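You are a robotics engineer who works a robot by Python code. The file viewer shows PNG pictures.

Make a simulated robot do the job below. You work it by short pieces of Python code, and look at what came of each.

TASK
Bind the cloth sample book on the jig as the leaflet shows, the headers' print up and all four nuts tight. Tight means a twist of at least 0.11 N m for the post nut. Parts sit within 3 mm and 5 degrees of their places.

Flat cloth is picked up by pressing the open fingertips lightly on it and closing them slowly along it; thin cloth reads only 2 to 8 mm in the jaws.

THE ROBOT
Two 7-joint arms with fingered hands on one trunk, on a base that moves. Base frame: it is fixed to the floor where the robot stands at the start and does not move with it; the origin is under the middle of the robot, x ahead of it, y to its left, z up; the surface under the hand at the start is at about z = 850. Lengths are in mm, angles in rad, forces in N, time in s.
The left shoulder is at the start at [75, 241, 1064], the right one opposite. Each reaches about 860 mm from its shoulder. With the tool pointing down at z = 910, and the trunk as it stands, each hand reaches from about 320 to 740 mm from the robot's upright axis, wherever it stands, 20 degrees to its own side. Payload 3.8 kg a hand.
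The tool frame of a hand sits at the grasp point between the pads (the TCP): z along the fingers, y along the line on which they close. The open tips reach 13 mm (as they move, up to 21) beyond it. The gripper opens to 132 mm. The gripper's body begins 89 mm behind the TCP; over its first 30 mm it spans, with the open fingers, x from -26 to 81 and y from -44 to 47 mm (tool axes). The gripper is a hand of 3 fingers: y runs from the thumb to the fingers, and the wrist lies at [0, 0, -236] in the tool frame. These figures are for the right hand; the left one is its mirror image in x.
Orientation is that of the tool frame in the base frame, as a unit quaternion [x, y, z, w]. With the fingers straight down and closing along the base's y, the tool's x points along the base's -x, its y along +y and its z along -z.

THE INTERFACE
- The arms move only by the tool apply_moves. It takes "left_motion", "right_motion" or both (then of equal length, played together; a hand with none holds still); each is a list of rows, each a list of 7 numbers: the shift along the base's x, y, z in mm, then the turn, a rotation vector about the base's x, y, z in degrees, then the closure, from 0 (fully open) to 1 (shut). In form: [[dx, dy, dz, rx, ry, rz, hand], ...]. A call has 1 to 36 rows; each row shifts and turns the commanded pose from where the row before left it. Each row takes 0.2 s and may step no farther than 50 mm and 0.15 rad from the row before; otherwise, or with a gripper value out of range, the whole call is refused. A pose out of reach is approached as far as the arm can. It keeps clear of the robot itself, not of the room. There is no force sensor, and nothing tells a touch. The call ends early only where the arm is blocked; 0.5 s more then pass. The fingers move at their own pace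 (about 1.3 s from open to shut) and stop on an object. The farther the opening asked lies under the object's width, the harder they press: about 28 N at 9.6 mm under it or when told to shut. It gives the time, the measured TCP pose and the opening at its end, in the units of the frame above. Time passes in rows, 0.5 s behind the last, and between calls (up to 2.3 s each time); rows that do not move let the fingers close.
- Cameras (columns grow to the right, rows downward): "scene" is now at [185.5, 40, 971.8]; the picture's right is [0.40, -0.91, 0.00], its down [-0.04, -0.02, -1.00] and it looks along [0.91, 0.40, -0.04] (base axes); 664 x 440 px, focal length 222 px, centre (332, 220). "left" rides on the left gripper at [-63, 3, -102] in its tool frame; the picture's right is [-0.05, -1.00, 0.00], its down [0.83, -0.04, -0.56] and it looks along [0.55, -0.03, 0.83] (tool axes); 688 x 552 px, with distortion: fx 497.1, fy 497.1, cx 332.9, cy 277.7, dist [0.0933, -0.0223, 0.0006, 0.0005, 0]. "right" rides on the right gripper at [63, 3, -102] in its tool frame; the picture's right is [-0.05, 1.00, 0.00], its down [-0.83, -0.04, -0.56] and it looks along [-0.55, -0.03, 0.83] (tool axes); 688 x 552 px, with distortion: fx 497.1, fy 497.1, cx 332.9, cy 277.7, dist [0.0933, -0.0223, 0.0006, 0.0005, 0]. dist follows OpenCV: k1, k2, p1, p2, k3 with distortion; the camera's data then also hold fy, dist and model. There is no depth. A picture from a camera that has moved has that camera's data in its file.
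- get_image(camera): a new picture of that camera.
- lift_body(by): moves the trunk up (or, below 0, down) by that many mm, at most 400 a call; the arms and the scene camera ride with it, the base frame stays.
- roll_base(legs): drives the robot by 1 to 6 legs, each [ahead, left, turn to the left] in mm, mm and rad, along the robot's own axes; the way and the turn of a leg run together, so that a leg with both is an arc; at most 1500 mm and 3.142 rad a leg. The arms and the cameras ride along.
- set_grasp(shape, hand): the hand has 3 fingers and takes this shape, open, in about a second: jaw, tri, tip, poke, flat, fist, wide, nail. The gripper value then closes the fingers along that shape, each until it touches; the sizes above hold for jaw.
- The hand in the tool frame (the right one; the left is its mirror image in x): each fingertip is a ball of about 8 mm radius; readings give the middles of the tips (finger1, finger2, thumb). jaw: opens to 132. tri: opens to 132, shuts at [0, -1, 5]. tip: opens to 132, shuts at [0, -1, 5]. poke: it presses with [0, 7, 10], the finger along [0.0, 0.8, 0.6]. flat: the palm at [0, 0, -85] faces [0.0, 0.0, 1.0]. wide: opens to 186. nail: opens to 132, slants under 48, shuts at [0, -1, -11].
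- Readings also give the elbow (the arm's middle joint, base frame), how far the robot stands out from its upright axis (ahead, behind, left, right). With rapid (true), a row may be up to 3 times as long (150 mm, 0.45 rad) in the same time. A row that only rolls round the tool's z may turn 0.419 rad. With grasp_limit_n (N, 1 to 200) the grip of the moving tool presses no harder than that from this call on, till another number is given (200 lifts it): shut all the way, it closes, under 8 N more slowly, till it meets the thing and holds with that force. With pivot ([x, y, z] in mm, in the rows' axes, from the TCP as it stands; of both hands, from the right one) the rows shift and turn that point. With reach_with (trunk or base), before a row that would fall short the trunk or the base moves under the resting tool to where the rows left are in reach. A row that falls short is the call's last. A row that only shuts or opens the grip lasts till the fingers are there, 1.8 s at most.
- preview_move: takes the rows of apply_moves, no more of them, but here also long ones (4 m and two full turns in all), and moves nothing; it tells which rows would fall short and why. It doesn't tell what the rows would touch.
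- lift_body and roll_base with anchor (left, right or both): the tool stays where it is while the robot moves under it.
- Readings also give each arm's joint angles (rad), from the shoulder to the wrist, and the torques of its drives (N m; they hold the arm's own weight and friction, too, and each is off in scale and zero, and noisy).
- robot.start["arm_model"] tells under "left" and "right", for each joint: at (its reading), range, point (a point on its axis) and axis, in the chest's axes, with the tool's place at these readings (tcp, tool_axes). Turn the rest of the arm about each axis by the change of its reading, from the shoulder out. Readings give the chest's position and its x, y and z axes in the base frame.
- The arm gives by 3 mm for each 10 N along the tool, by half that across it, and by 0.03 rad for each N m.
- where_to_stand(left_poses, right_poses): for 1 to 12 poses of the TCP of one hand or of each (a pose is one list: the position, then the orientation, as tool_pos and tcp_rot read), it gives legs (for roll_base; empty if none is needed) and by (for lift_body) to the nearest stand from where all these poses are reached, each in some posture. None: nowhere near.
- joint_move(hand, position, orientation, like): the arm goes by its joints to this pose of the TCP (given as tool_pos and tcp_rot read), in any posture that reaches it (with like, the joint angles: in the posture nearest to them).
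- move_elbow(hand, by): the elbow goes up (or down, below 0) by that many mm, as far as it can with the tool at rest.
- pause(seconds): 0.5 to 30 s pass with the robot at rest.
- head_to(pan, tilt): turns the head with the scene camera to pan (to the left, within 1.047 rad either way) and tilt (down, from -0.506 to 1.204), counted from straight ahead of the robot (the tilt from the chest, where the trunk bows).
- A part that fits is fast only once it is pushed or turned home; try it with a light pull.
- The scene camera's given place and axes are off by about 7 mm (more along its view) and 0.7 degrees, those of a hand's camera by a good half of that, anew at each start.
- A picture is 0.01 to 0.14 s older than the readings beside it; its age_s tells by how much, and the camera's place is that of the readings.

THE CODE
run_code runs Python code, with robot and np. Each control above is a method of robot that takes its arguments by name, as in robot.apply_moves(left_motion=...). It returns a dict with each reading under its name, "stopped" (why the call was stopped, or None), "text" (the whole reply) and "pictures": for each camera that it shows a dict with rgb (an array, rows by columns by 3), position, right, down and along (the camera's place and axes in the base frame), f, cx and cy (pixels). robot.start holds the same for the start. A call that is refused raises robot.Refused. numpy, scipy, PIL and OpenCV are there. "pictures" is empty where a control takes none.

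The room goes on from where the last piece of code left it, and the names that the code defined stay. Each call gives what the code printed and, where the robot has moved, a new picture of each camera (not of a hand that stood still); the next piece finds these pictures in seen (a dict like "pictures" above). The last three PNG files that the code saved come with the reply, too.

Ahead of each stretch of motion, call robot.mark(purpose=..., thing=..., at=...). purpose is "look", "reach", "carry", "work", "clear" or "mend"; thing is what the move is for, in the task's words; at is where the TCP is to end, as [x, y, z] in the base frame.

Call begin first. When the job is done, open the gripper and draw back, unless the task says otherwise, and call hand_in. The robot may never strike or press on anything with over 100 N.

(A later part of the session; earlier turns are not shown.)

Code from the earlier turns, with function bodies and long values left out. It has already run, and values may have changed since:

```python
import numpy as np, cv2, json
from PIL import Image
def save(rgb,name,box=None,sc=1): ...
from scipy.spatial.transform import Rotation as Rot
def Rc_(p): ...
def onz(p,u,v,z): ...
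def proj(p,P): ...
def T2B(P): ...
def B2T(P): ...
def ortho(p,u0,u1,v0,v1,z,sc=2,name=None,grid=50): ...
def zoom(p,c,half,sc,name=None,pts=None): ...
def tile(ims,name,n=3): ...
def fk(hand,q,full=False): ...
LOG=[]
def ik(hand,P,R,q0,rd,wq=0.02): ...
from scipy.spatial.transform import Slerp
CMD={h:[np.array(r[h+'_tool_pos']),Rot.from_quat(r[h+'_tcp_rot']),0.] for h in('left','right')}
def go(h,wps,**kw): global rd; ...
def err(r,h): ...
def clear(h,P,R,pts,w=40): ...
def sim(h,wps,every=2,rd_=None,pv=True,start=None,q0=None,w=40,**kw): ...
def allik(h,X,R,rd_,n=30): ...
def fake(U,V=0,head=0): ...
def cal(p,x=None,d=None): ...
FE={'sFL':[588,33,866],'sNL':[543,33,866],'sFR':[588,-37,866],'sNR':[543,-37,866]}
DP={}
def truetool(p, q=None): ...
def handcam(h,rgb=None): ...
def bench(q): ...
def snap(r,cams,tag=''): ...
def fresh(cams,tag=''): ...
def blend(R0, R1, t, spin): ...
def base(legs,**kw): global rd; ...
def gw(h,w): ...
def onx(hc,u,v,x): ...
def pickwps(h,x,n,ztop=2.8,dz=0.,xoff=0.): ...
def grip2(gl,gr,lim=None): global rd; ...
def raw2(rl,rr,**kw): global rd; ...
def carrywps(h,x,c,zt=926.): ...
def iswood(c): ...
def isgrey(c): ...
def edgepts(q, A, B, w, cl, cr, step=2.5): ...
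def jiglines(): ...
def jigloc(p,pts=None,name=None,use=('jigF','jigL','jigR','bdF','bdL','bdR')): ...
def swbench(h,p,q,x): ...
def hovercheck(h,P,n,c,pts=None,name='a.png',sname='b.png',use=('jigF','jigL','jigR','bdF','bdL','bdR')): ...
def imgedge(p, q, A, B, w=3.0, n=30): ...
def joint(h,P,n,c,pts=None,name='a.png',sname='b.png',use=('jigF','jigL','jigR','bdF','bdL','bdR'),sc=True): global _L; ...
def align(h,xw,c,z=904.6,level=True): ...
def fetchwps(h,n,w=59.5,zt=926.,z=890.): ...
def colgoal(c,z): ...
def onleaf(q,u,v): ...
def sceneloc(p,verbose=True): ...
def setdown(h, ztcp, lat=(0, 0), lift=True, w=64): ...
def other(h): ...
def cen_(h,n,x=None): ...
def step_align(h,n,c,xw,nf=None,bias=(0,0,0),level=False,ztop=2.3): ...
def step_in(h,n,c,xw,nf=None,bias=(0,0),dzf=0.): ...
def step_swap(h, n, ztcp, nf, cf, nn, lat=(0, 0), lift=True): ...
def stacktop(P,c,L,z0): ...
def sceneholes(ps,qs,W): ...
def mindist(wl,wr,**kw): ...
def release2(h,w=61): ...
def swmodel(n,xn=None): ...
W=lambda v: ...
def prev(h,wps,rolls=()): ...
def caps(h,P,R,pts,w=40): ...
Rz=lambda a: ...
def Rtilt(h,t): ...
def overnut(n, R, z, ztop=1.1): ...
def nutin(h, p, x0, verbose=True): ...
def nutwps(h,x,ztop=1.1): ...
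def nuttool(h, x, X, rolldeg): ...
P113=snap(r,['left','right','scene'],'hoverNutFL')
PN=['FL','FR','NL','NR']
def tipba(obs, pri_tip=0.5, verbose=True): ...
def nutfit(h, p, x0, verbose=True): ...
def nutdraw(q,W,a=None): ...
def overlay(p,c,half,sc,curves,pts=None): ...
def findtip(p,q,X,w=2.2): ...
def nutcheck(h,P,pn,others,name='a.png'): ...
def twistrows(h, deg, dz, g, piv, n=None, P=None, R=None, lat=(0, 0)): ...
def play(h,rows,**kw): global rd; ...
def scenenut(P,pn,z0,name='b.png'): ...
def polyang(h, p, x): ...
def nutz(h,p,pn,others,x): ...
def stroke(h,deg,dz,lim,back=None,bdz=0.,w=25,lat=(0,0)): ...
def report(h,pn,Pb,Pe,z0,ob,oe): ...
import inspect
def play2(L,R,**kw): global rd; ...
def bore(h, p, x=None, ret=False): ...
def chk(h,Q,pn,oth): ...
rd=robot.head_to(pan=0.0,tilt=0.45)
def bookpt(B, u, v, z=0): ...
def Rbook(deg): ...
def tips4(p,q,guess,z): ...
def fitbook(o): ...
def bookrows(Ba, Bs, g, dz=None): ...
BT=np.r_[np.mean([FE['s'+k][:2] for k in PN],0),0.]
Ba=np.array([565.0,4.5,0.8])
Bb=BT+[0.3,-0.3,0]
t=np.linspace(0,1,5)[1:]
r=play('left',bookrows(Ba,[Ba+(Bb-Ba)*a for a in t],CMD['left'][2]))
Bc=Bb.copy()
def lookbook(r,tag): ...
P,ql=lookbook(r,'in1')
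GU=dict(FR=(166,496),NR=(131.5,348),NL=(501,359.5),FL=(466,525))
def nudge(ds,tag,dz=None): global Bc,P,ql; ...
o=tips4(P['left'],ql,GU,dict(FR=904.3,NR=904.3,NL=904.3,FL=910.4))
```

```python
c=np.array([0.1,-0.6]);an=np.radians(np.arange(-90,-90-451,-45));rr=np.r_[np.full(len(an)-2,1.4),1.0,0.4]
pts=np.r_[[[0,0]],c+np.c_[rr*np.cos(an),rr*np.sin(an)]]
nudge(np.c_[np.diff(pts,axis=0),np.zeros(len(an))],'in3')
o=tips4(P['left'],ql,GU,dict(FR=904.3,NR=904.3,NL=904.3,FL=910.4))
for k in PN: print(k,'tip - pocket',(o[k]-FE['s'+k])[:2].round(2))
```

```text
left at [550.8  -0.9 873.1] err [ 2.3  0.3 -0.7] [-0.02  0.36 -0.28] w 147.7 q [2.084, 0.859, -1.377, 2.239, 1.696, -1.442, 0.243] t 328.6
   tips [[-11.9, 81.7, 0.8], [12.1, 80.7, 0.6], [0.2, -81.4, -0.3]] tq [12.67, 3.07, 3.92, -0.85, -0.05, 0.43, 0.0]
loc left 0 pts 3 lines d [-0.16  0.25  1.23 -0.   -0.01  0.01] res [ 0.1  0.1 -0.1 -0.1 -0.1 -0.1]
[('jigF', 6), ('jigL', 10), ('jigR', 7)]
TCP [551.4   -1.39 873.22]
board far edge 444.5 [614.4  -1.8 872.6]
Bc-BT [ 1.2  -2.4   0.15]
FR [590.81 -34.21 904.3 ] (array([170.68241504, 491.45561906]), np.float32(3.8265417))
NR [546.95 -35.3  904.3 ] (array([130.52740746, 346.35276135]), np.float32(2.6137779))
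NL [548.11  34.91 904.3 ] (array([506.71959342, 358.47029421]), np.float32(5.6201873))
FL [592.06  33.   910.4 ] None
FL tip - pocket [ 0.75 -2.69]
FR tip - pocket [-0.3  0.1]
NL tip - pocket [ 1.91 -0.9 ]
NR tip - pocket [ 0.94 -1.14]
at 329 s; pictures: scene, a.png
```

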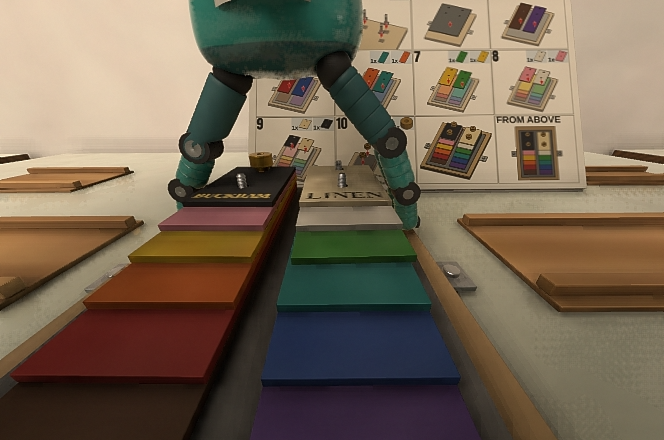

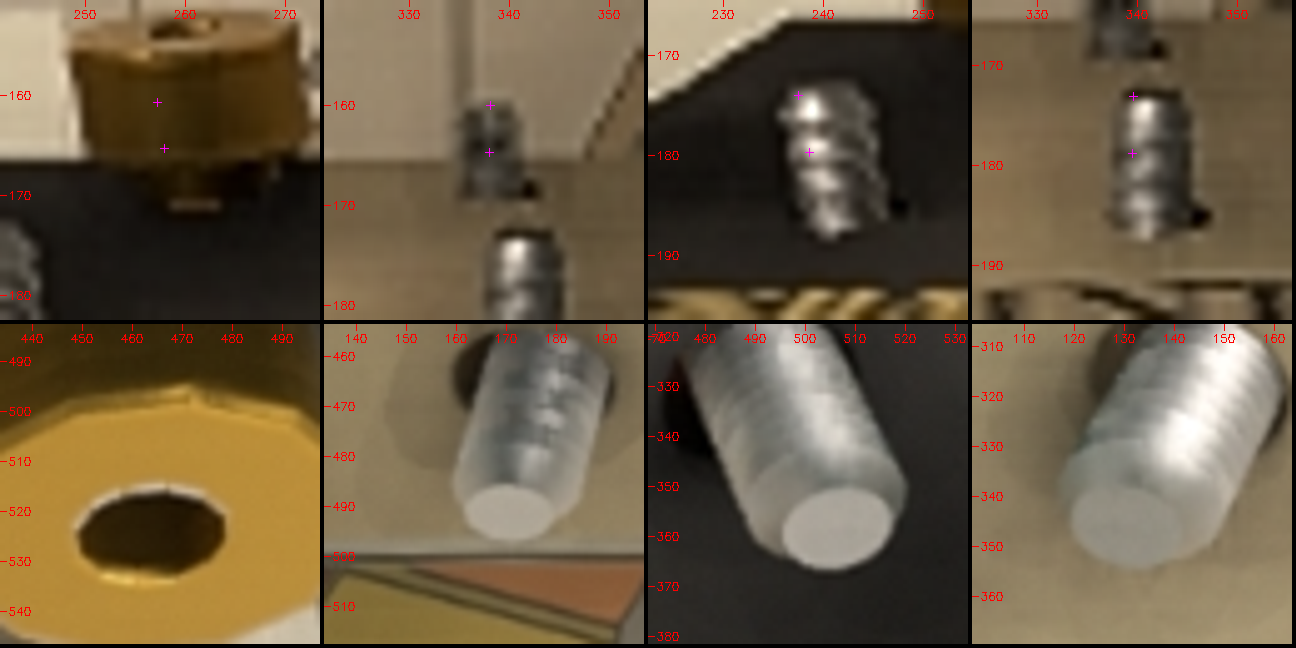

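```python
def camaxes(ps,h):
    r=ps['rd'];Rt=Rot.from_quat(r[h+'_tcp_rot']);hc=handcam(h);C=np.array(r[h+'_tool_pos'])+Rt.apply(hc['position']);A=[Rt.apply(hc[k]) for k in('right','down','along')];return C,np.array(A)
ims=[]
sel=[(86,'left'),(86,'right'),(313,'left'),(324,'right'),(321,'right'),(305,'left')]
print([(l['id'],l['cam'],l['tag']) for l in LOG[317:335]])
for i,h in sel:
    ps=LOG[i]
    if ps['cam']!='scene': print('skip',i);continue
    q=cal(ps);C,A=camaxes(ps,h);c=proj(q,C-A[2]*15)[0];d=np.linalg.norm(C-q['position']);print(i,h,c.round(),round(d),'view dir in cam axes',(A@(C-q['position'])/d).round(2))
    if not(0<c[0]<664 and -20<c[1]<440): continue
    box=[proj(q,[C+np.array([a,b,z])@A for a,b in((-12,-12),(12,-12),(12,12),(-12,12),(-12,-12))]) for z in(0,-40)]
    ims.append(overlay(ps,c,50,5,box,pts=[proj(q,C)[0]]))
tile(ims,'a.png',3)
```

```text
[(317, 'scene', 'lost2'), (318, 'right', 'lost2'), (319, 'left', 'lost2'), (320, 'scene', 'search'), (321, 'scene', 'search'), (322, 'left', 'FLend'), (323, 'right', 'FLend'), (324, 'scene', 'FLend'), (325, 'left', 'back'), (326, 'scene', 'back'), (327, 'left', 'stroke'), (328, 'scene', 'stroke'), (329, 'left', 'stroke'), (330, 'left', 'back'), (331, 'left', 'stroke'), (332, 'left', 'open'), (333, 'left', 'freed'), (334, 'scene', 'shifted')]
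86 left [93. 72.] 321 view dir in cam axes [-0.66  0.43 -0.61]
86 right [309.  48.] 169 view dir in cam axes [0.96 0.17 0.21]
313 left [192.  76.] 267 view dir in cam axes [ 0.56 -0.56 -0.61]
324 right [434.  39.] 282 view dir in cam axes [-0.93  0.35 -0.14]
321 right [322.  18.] 316 view dir in cam axes [-0.73 -0.25 -0.64]
305 left [248.  81.] 279 view dir in cam axes [ 0.08 -0.7  -0.71]
at 329 s; pictures: a.png
```

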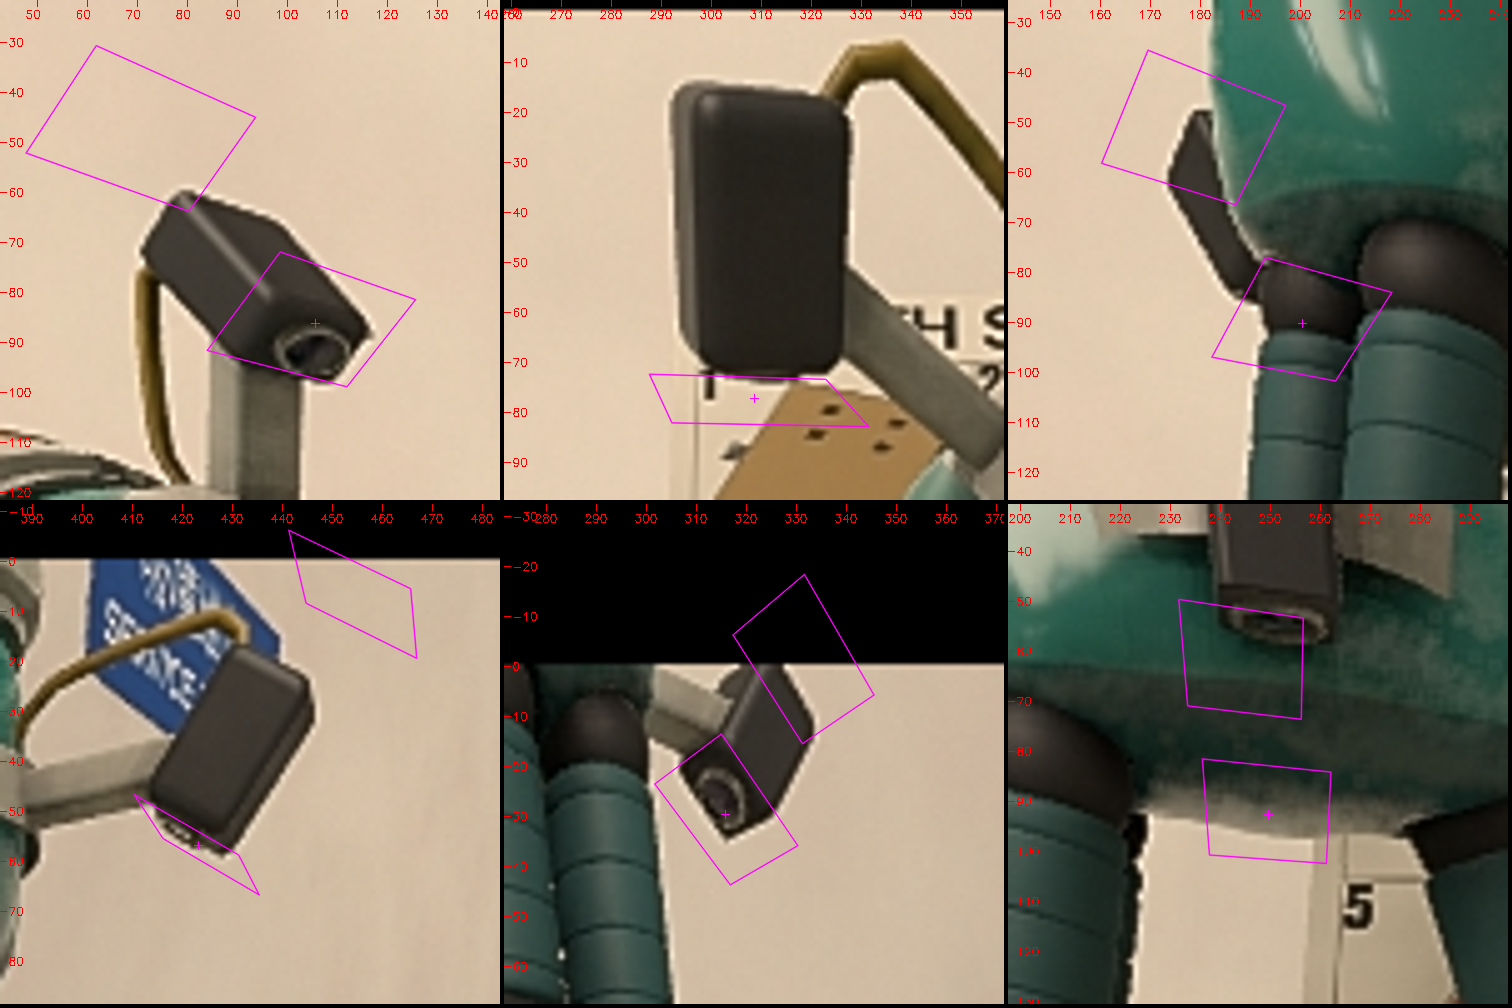

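```python
def lenspose(h,L,head,up):
    # tool pose with the hand camera lowest, its lens at L, looking along heading head, pitched up by up
    hc=handcam(h);a,e=np.radians(head),np.radians(up);al=np.array([np.cos(a)*np.cos(e),np.sin(a)*np.cos(e),np.sin(e)]);dn=np.array([0,0,1.])-al*al[2];dn/=np.linalg.norm(dn)
    M=np.array([T2B(np.cross(dn,al)),T2B(dn),T2B(al)]).T;R=Rot.from_matrix(M@Rc_(hc).T);return np.array(L,float)-B2T(R.apply(hc['position'])),R
def lowpts(h,X,R,w):
    hc=handcam(h);A=np.array([hc[k] for k in('right','down','along')]);box=np.array([X+B2T(R.apply(hc['position']+np.array([a,b,c])@A)) for a in(-10,10) for b in(-10,10) for c in(0,-35)])
    tips=np.array([X+B2T(R.apply(t)) for t in([12,w/2+8,5],[-12,w/2+8,5],[0,-w/2-9,4])]);print('box',box.min(0).round(1),box.max(0).round(1),'tips',tips.round(1).tolist())
# rack rails from the last right-hand picture
pr=LOG[323];qr=cal(pr);ortho(qr,470,600,-420,-260,862,5,'a.png',grid=10)
Xl,Rl=lenspose('right',(510,-250,869.5),77,9);print(Xl,B2T(Rl.apply([0,0,1])));lowpts('right',Xl,Rl,70)
Xm,Rm=lenspose('right',(510,-262,900),77,9)
wr=[((548,-270,945),blend(CMD['right'][1],Rl,.5) if False else Slerp([0,1],Rot.concatenate([CMD['right'][1],Rl]))(.5),gw('right',70)),(Xm,Rl,None),(Xl,None,None,12)]
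_=sim('right',wr,2,w=70,astep=.14)
```

```text
[ 536.46020874 -132.97913706  882.83745742] [ 0.20913829  0.88331182 -0.41954905]
box [ 492.1 -287.5  854.1] [ 520.1 -246.2  879.4] tips [[494.9, -124.6, 867.9], [496.1, -114.5, 889.6], [580.3, -138.7, 883.2]]
0 [ 545. -325.  935.] [ 1.96  1.84 -1.23  2.43  1.92 -1.52 -0.78] 0.0 0.0 elb [ 373. -570. 1176.] wr [ 545. -325. 1171.] [(112, 'fing-table'), (112, 'fing-table')]
2 [ 547. -316.  941.] [ 1.96  1.96 -1.23  2.49  1.93 -1.36 -0.98] 0.0 0.0 elb [ 333. -576. 1180.] wr [ 522. -344. 1174.] [(111, 'tip-leaf'), (113, 'fing-table')]
4 [ 548. -297.  944.] [ 1.12  2.28 -0.56  2.51  2.18 -0.86 -1.44] 0.4 0.1 elb [ 272. -541. 1254.] wr [ 498. -366. 1165.] [(104, 'tip-leaf'), (111, 'fing-table')]
6 [ 548. -272.  945.] [ 0.82  2.55 -0.55  2.51  2.86 -0.49 -2.37] 4.5 1.5 elb [ 267. -481. 1318.] wr [ 491. -386. 1145.] [(99, 'tip-leaf'), (107, 'fing-table')]
8 [ 545. -229.  940.] [ 0.87  2.32 -0.6   2.51  2.86 -0.45 -2.6 ] 11.9 4.0 elb [ 289. -530. 1268.] wr [ 500. -388. 1111.] [(95, 'tip-leaf'), (98, 'fing-table')]
10 [ 539. -174.  927.] [ 0.48  2.07 -0.26  2.51  2.86 -0.3  -2.85] 14.9 4.7 elb [ 340. -562. 1204.] wr [ 508. -362. 1058.] [(61, 'cam-table'), (79, 'fing-table')]
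12 [ 536. -143.  911.] [-1.15  1.96  1.24  2.51  2.69 -0.16 -3.  ] 3.8 3.3 elb [ 350. -574. 1160.] wr [ 485. -344. 1025.] [(21, 'cam-table'), (51, 'fing-table')]
14 [ 536. -134.  889.] [-1.15  2.04  1.18  2.51  2.66 -0.07 -3.  ] 5.1 4.4 elb [ 374. -567. 1155.] wr [ 484. -331. 1008.] [(-1, 'cam-table'), (29, 'fing-table')]
15 [ 536. -133.  883.] [-1.15  2.06  1.17  2.5   2.65 -0.05 -3.  ] 5.6 4.8 elb [ 378. -565. 1154.] wr [ 484. -329. 1004.] [(-8, 'cam-table'), (23, 'fing-table')]
right hand would fall short: row 6, 7, 8, 9, 10, 11, 12, 14 (row 6: joint 2, 4 at its end (1 is at the shoulder); short by 14.0 mm and 0.14 rad; another posture of the arm reaches the last pose; with reach_with the robot looks for a place from which the rows are in reach)
right fingertips at the last pose, as now bent (base frame): [[517.0, 83.0, 869.0], [515.0, 93.0, 891.0], [577.0, 100.0, 883.0]]
at 329 s; pictures: scene, a.png
```

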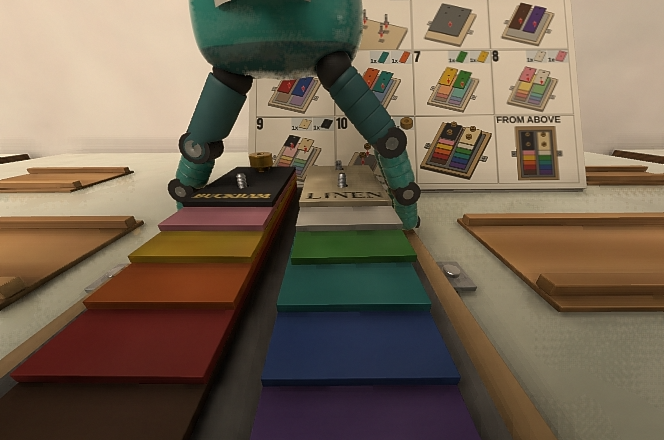

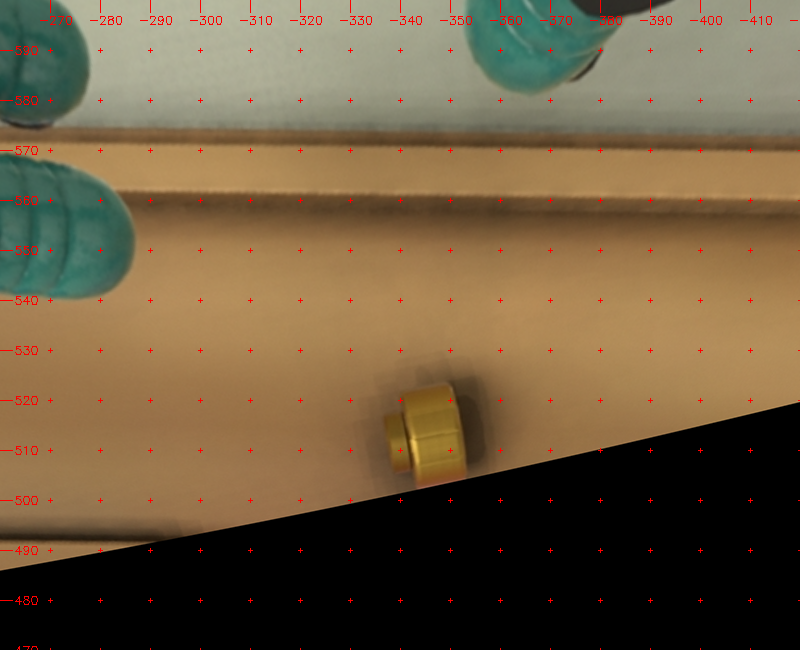

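```python
print(robot.start['arm_model']['right']['range']);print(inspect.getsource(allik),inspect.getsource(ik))
for U,V in((108,-35),(80,-35),(130,60),(60,-35)):
    f=fake(U,V);print(U,V,'shoulder',B2T(fk('right',np.array(rd['right_joint angles']),f)[2][1]).round() if False else '')
    try: print(allik('right',T2B(Xl),Rl,f))
    except Exception as e: print(e)
```

```text
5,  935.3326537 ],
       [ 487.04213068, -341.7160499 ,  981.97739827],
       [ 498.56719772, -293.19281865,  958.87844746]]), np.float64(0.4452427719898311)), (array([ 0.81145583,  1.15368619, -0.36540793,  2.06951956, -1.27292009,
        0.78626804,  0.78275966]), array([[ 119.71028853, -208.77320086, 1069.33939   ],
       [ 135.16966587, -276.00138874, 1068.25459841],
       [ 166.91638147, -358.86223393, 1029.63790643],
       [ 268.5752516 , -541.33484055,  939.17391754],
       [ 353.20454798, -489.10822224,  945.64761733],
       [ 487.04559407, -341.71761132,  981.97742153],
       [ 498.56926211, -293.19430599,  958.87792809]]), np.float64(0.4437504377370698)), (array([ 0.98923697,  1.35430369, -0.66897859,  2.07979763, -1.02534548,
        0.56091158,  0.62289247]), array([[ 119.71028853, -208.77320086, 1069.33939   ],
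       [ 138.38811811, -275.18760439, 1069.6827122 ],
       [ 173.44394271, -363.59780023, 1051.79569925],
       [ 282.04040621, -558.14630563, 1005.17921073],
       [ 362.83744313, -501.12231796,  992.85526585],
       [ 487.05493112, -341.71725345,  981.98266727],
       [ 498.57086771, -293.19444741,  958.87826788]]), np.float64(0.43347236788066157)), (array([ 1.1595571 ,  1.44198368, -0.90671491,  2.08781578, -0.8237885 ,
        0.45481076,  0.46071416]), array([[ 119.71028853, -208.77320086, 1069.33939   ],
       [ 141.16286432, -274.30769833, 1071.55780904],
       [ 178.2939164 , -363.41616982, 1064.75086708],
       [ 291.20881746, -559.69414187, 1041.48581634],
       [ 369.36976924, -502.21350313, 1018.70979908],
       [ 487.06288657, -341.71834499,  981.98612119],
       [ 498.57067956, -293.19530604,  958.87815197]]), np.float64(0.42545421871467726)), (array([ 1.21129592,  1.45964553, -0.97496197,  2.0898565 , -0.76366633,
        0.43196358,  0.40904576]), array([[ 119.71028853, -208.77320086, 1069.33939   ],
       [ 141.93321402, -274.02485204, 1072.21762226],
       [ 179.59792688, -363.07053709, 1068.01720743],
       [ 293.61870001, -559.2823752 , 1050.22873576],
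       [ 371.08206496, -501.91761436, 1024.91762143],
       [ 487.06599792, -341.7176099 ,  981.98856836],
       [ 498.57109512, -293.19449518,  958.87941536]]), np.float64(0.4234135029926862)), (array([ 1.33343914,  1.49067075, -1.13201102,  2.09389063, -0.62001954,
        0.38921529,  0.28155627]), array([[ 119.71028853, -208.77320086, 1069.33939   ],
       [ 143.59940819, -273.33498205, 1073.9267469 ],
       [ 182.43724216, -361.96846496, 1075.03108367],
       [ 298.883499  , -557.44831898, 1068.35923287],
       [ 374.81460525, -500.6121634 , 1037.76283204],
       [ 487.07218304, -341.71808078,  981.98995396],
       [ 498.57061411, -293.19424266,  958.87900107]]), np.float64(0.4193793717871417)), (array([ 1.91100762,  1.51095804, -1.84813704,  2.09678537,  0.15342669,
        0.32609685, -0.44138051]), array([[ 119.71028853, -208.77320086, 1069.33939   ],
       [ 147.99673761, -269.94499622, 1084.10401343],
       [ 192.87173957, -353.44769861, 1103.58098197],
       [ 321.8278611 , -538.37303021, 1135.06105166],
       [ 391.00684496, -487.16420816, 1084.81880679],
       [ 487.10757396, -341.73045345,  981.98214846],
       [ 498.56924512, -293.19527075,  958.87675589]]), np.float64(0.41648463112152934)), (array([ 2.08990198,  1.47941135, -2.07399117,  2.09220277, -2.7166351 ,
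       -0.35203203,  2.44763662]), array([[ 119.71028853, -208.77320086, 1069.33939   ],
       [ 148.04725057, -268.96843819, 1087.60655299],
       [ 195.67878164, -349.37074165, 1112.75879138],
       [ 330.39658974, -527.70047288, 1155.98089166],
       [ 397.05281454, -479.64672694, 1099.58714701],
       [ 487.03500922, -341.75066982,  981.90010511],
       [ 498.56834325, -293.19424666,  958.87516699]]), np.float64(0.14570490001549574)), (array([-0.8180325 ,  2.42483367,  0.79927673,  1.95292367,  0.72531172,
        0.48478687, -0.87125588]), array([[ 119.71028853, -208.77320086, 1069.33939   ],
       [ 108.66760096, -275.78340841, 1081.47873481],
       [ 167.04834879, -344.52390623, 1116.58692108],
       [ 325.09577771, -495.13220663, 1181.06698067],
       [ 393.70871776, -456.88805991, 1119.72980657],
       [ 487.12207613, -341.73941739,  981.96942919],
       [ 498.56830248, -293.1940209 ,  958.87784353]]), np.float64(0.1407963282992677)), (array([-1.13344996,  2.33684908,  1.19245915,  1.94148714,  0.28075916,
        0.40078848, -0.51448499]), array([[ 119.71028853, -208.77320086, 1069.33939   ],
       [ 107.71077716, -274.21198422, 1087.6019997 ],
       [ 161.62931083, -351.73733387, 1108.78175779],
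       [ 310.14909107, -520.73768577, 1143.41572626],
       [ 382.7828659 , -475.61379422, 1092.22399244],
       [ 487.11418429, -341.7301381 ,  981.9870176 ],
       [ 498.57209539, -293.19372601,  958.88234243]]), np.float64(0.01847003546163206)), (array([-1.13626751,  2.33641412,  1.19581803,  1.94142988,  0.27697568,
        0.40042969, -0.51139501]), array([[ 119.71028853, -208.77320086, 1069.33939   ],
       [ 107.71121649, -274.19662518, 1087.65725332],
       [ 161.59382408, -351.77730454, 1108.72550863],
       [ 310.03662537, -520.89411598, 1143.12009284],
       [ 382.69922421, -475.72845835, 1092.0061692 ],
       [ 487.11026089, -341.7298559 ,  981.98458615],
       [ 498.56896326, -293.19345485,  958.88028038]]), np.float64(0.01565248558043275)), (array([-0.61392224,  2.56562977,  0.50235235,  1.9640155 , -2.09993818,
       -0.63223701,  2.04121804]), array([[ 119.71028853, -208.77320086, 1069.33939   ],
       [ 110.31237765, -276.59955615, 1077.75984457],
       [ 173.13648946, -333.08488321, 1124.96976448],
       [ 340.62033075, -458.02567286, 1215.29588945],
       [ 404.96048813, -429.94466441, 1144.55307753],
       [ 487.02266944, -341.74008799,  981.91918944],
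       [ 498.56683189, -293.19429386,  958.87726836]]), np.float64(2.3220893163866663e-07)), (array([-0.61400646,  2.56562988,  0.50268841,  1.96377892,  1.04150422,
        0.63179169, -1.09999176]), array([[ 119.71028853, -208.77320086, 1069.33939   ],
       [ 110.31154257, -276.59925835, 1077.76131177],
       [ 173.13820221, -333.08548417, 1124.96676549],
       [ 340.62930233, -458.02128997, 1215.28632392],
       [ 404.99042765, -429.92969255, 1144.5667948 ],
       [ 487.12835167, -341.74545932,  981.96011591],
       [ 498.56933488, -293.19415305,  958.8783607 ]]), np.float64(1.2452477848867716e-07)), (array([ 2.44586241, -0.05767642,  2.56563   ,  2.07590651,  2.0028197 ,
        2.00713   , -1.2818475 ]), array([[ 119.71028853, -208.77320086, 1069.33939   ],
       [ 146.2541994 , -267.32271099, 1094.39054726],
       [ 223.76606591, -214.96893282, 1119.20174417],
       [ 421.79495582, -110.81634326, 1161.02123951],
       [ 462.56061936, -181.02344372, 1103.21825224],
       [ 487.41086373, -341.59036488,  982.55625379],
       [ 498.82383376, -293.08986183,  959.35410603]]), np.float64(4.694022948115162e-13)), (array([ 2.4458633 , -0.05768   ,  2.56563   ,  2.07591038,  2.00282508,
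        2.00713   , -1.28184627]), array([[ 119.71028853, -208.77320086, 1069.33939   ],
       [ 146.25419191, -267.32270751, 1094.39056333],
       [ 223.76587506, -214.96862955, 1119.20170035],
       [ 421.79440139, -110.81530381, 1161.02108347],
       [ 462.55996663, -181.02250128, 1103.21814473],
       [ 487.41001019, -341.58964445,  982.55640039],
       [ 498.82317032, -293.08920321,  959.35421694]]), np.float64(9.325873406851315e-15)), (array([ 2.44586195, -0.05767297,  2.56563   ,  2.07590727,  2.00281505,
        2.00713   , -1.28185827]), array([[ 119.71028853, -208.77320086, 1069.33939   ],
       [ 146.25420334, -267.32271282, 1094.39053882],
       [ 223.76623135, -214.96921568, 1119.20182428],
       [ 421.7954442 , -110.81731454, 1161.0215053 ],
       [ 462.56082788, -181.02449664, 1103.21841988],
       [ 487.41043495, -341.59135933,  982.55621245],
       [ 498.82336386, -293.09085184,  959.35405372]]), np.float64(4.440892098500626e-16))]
at 329 s; pictures: none, as the robot has not moved
```

```python
print(np.round(robot.start['arm_model']['right']['range'],2).tolist())
f=fake(98,-35,-0.004)
Xh=Xl+[0,-25,60]
q1,e,ea,pts=ik('right',T2B(Xh),Rl,np.array([1.9,1.5,-1.6,2.2,0.1,0.33,-0.4]),f);print(q1.round(2),e,ea,pts[3].round())
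q2,e,ea,pts=ik('right',T2B(Xl),Rl,q1,f);print(q2.round(2),e,ea,pts[3].round())
print(robot.where_to_stand(right_poses=[list(map(float,np.r_[T2B(Xl),Rl.as_quat()]))])['text'])
```

```text
[[-1.15, 2.97], [-0.4, 2.57], [-2.57, 2.57], [0.03, 2.51], [-2.86, 2.86], [-2.01, 2.01], [-3.0, 3.0]]
[ 2.    1.73 -1.8   2.26 -0.15  0.39 -0.07] 0.01378872648994139 0.012426838496534646 [ 296. -565. 1159.]
[ 1.73  1.59 -1.66  2.23 -0.06  0.26 -0.28] 0.011128068774410407 0.010111963275529738 [ 333. -556. 1122.]
legs: []
by: 0.0
at 329 s; pictures: scene
```

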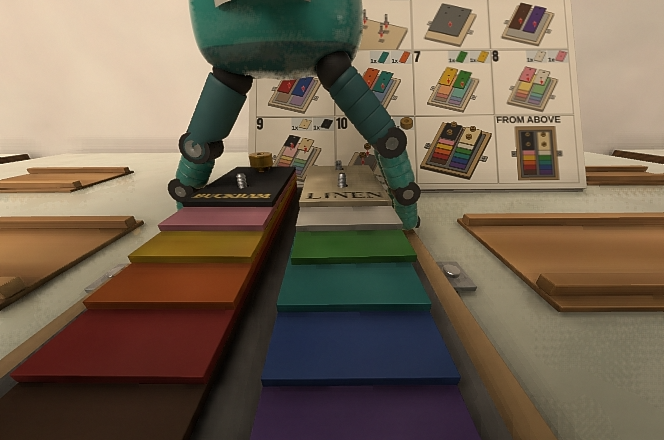

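```python
def jsim(h,q0,q1,f,w=70,n=8):
    C=np.array(f['chest position']);A=np.array(f['chest axes']).T
    for t in np.linspace(0,1,n+1):
        q=np.array(q0)*(1-t)+np.array(q1)*t;Pp,Rt,pts,_=fk(h,q,True);Pw=C+A@Pp;Rw=Rot.from_matrix(A@Rt);pts=B2T(pts@A.T+C)
        cp=caps(h,Pw,Rw,pts,w);print(round(t,2),B2T(Pw).round(),'z',B2T(Rw.apply([0,0,1])).round(2),clear(h,Pw,Rw,pts,w),'maxV',round(max(max(a[1],b[1])+r for n_,a,b,r in cp)))
Xh=Xl+[-3,-35,55];q1,e,ea,pts=ik('right',T2B(Xh),Rl,np.array([1.9,1.6,-1.6,2.2,0.1,0.33,-0.4]),f);print(q1.round(2))
jsim('right',rd['right_joint angles'],q1,f,46)
```

```text
[ 1.95  1.75 -1.77  2.25 -0.14  0.41 -0.1 ]
0.0 [ 437. -329.  935.] z [-0.01 -0.   -1.  ] [(112, 'fing-table'), (112, 'fing-table')] maxV -210
0.12 [ 512. -317.  930.] z [ 0.27  0.07 -0.96] [(103, 'fing-table'), (104, 'fing-table')] maxV -210
0.25 [ 578. -304.  941.] z [ 0.51  0.15 -0.85] [(94, 'tip-leaf'), (100, 'tip-leaf')] maxV -210
0.38 [ 625. -285.  962.] z [ 0.68  0.25 -0.69] [(62, 'tip-leaf'), (77, 'tip-leaf')] maxV -210
0.5 [ 650. -259.  984.] z [ 0.76  0.39 -0.53] [(50, 'tip-leaf'), (73, 'tip-leaf')] maxV -210
0.62 [ 651. -227.  998.] z [ 0.74  0.54 -0.39] [(53, 'tip-leaf'), (76, 'fing-leaf')] maxV -188
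0.75 [ 629. -196.  996.] z [ 0.63  0.7  -0.32] [(68, 'tip-leaf'), (83, 'fing-leaf')] maxV -160
0.88 [ 588. -173.  976.] z [ 0.45  0.83 -0.33] [(71, 'cam-table'), (89, 'tip-leaf')] maxV -142
1.0 [ 533. -168.  938.] z [ 0.21  0.88 -0.42] [(47, 'cam-table'), (78, 'fing-table')] maxV -143
at 329 s; pictures: none, as the robot has not moved
```

```python
robot.mark(purpose='mend',thing='the sample book: let go of the board to see under it',at=[float(v) for v in CMD['left'][0]+[0,0,6]])
r=play('left',[[0,0,0,0,0,0,gw('left',160)],[0,0,6,0,0,0,gw('left',168)]])
robot.mark(purpose='look',thing='the post heads under the grey board',at=[float(v) for v in T2B(Xl)])
r=base([[-110,0,0]],anchor='left');err(r,'left')
P=snap(r,['left','scene'],'backed')
Xh=Xl+[-20,-30,55];q1,e,ea,pts=ik('right',T2B(Xh),Rl,np.array([1.9,1.6,-1.6,2.2,0.1,0.33,-0.4]),rd);print(q1.round(2));jsim('right',rd['right_joint angles'],q1,rd,46)
```

```text
left at [ 5.504e+02 -3.000e-01  8.793e+02] err [ 1.8  0.9 -0.5] [-0.02  0.36 -0.17] w 166.7 q [2.093, 0.867, -1.367, 2.241, 1.712, -1.447, 0.239] t 329.9
   tips [[-11.7, 92.3, -6.2], [11.9, 90.5, -5.6], [0.2, -93.6, -8.3]] tq [13.24, 2.92, 4.28, -0.88, 0.01, -0.12, -0.03]
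right at [ 433.5 -325.2  935.9] err [-0.7 -0.2  0.3] [0.14 0.33 0.47] w 45.6 q [1.967, 1.84, -1.227, 2.423, 1.932, -1.532, -0.789] t 332.9
base [ 96.9 -33.1   0. ] 0.401
left at [546.8  -1.6 878.8] err [-1.8 -0.3 -1. ] [-0.02  0.36 -0.17] w 166.7 q [2.072, 0.855, -1.382, 1.873, 1.717, -1.485, -0.12] t 332.9
[ 1.94  1.79 -1.76  2.3  -0.17  0.39 -0.08]
0.0 [ 433. -326.  936.] z [-0. -0. -1.] [(113, 'fing-table'), (113, 'fing-table')] maxV -208
0.12 [ 507. -315.  930.] z [ 0.27  0.07 -0.96] [(103, 'fing-table'), (105, 'fing-table')] maxV -208
0.25 [ 571. -302.  941.] z [ 0.51  0.14 -0.85] [(100, 'tip-leaf'), (106, 'tip-leaf')] maxV -208
0.38 [ 617. -283.  962.] z [ 0.68  0.24 -0.69] [(69, 'tip-leaf'), (84, 'tip-leaf')] maxV -208
0.5 [ 640. -256.  984.] z [ 0.76  0.38 -0.52] [(58, 'tip-leaf'), (81, 'tip-leaf')] maxV -208
0.62 [ 639. -224.  997.] z [ 0.74  0.54 -0.39] [(63, 'tip-leaf'), (86, 'fing-leaf')] maxV -185
0.75 [ 615. -192.  996.] z [ 0.63  0.7  -0.32] [(79, 'tip-leaf'), (90, 'cam-table')] maxV -156
0.88 [ 572. -169.  976.] z [ 0.44  0.83 -0.34] [(71, 'cam-table'), (102, 'tip-leaf')] maxV -137
1.0 [ 517. -163.  938.] z [ 0.21  0.88 -0.42] [(47, 'cam-table'), (78, 'fing-table')] maxV -138
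at 333 s; pictures: scene, right, left
```

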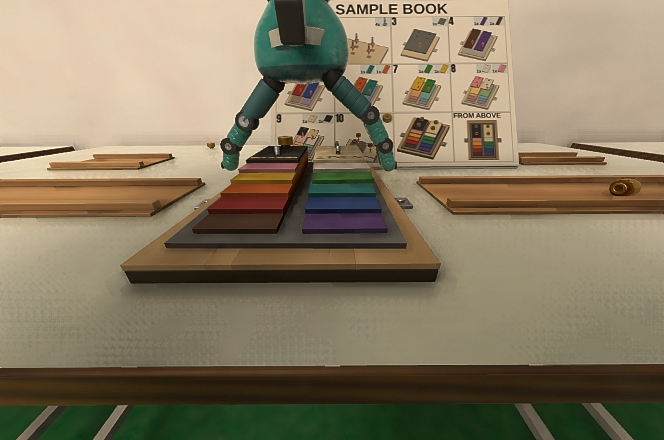

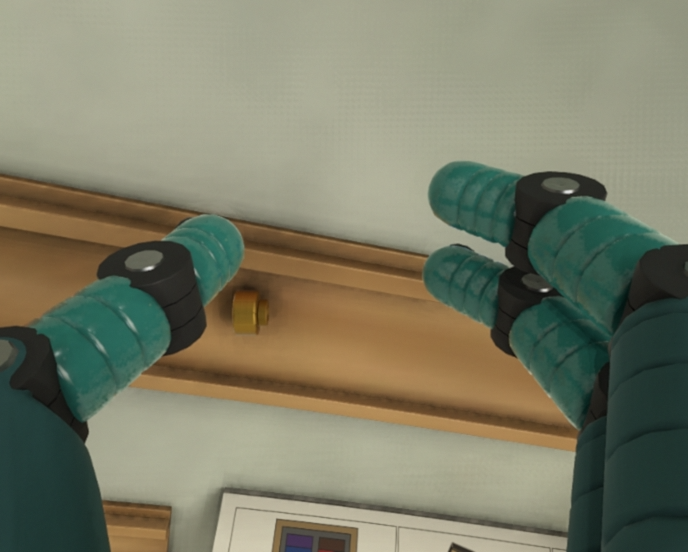

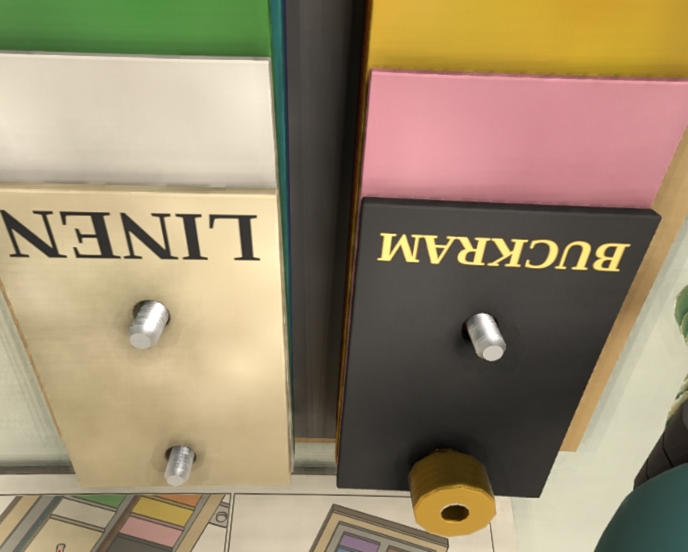

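```python
CMD['left'][0]=(CMD['left'][0]+2*np.array(rd['left_tool_pos']))/3
r=robot.joint_move(hand='right',position=[float(v) for v in T2B(Xh)],orientation=[float(v) for v in Rl.as_quat()],like=[float(v) for v in q1]);print(r['stopped'])
CMD['right']=[T2B(Xh),Rl,CMD['right'][2]];rd=r;err(r,'right')
r=go('right',[(Xl+[0,-5,28],None,gw('right',72),20),(Xl+[0,0,11],None,None,10)])
P=snap(r,['right'],'low1');save(P['right']['rgb'][::-1,::-1],'a.png',sc=2);print(bench(cal(P['right']))['position'])
```

```text
None
right at [ 516.4 -164.3  937.4] err [-0.1 -1.3 -0.4] [-0.01  0.08 -0.02] w 45.3 q [1.852, 1.787, -1.663, 2.3, -0.194, 0.394, -0.051] t 336.2
right at [ 536.4 -131.7  894.1] err [-0.1  1.3  0.3] [-0.01  0.08 -0.02] w 71.0 q [1.731, 1.606, -1.62, 2.232, -0.155, 0.274, -0.148] t 337.4
[ 509.97227747 -248.75069793  881.44960299]
at 337 s; pictures: scene, right, a.png
```

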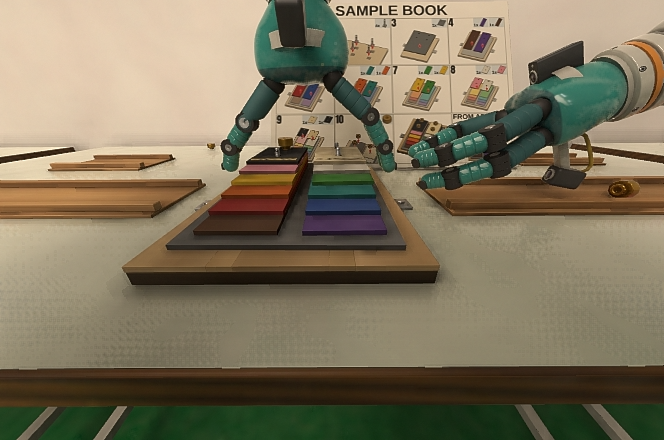

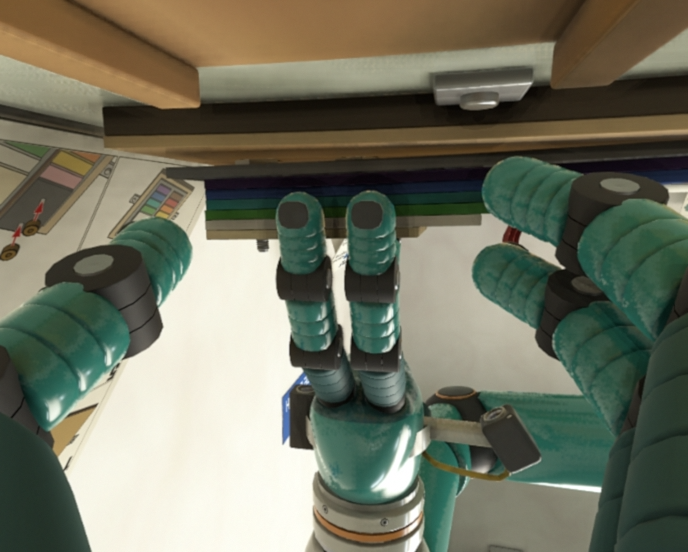

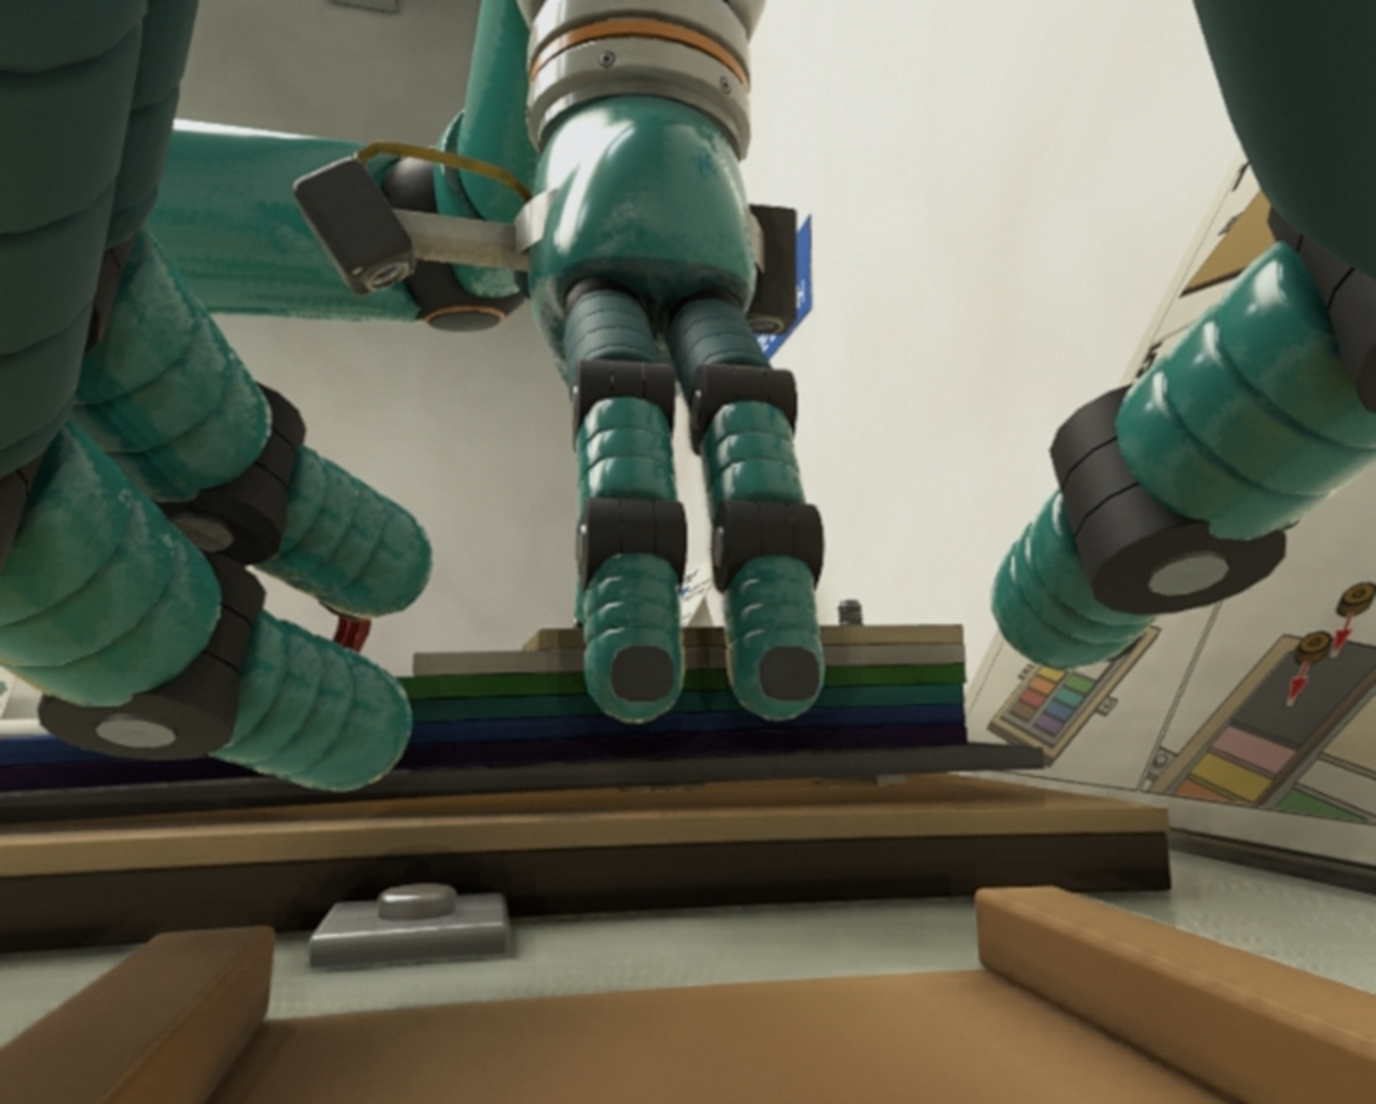

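```python
pr=P['right'];qr=bench(cal(pr));print(proj(qr,FE['jigFR']),proj(qr,[627.5,-89.5,849.3]),onz(qr,199,66,852).round(1),onz(qr,199,66,851).round(1))
r=go('right',[(Xl+[0,0,0],None,None,6)])
P=snap(r,['right'],'low2');pr=P['right'];print(bench(cal(pr))['position'],r['right_joint torques'])
def avgpic(h,n=6): return np.mean([fresh([h],'avg')[h]['rgb'].astype(float) for i in range(n)],0)
def strip(im,name,u0=200,u1=420,v0=178,v1=214,sc=7,gain=2.0):
    a=np.clip((im[v0:v1,u0:u1]/255)**0.7*255*gain**0.7,0,255).astype(np.uint8)[::-1,::-1];a=cv2.resize(a,None,fx=sc,fy=sc,interpolation=cv2.INTER_CUBIC)
    for u in range(u0//10*10+10,u1,10): x=int((u1-1-u+.5)*sc);cv2.line(a,(x,0),(x,8),(255,0,0),1);cv2.putText(a,str(u),(x-12,20),0,.38,(255,0,0),1)
    if name: Image.fromarray(a).save(name)
    return a
save(pr['rgb'][::-1,::-1],'a.png',sc=2);strip(pr['rgb'].astype(float),'b.png')
```

```text
[[104.9446643  147.10911102]] [[101.215615  103.3704792]] [ 565.8 -138.8  852. ] [ 567.7 -135.1  851. ]
right at [ 536.1 -132.7  882.9] err [-0.3  0.3  0.1] [0.03 0.21 0.07] w 71.0 q [1.682, 1.592, -1.597, 2.22, -0.141, 0.272, -0.187] t 338.1
[ 509.81304228 -250.17345602  870.31559678] [9.81, 5.16, 5.19, 0.34, 0.26, 0.07, -0.25]
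at 338 s; pictures: scene, right, a.png, b.png
```

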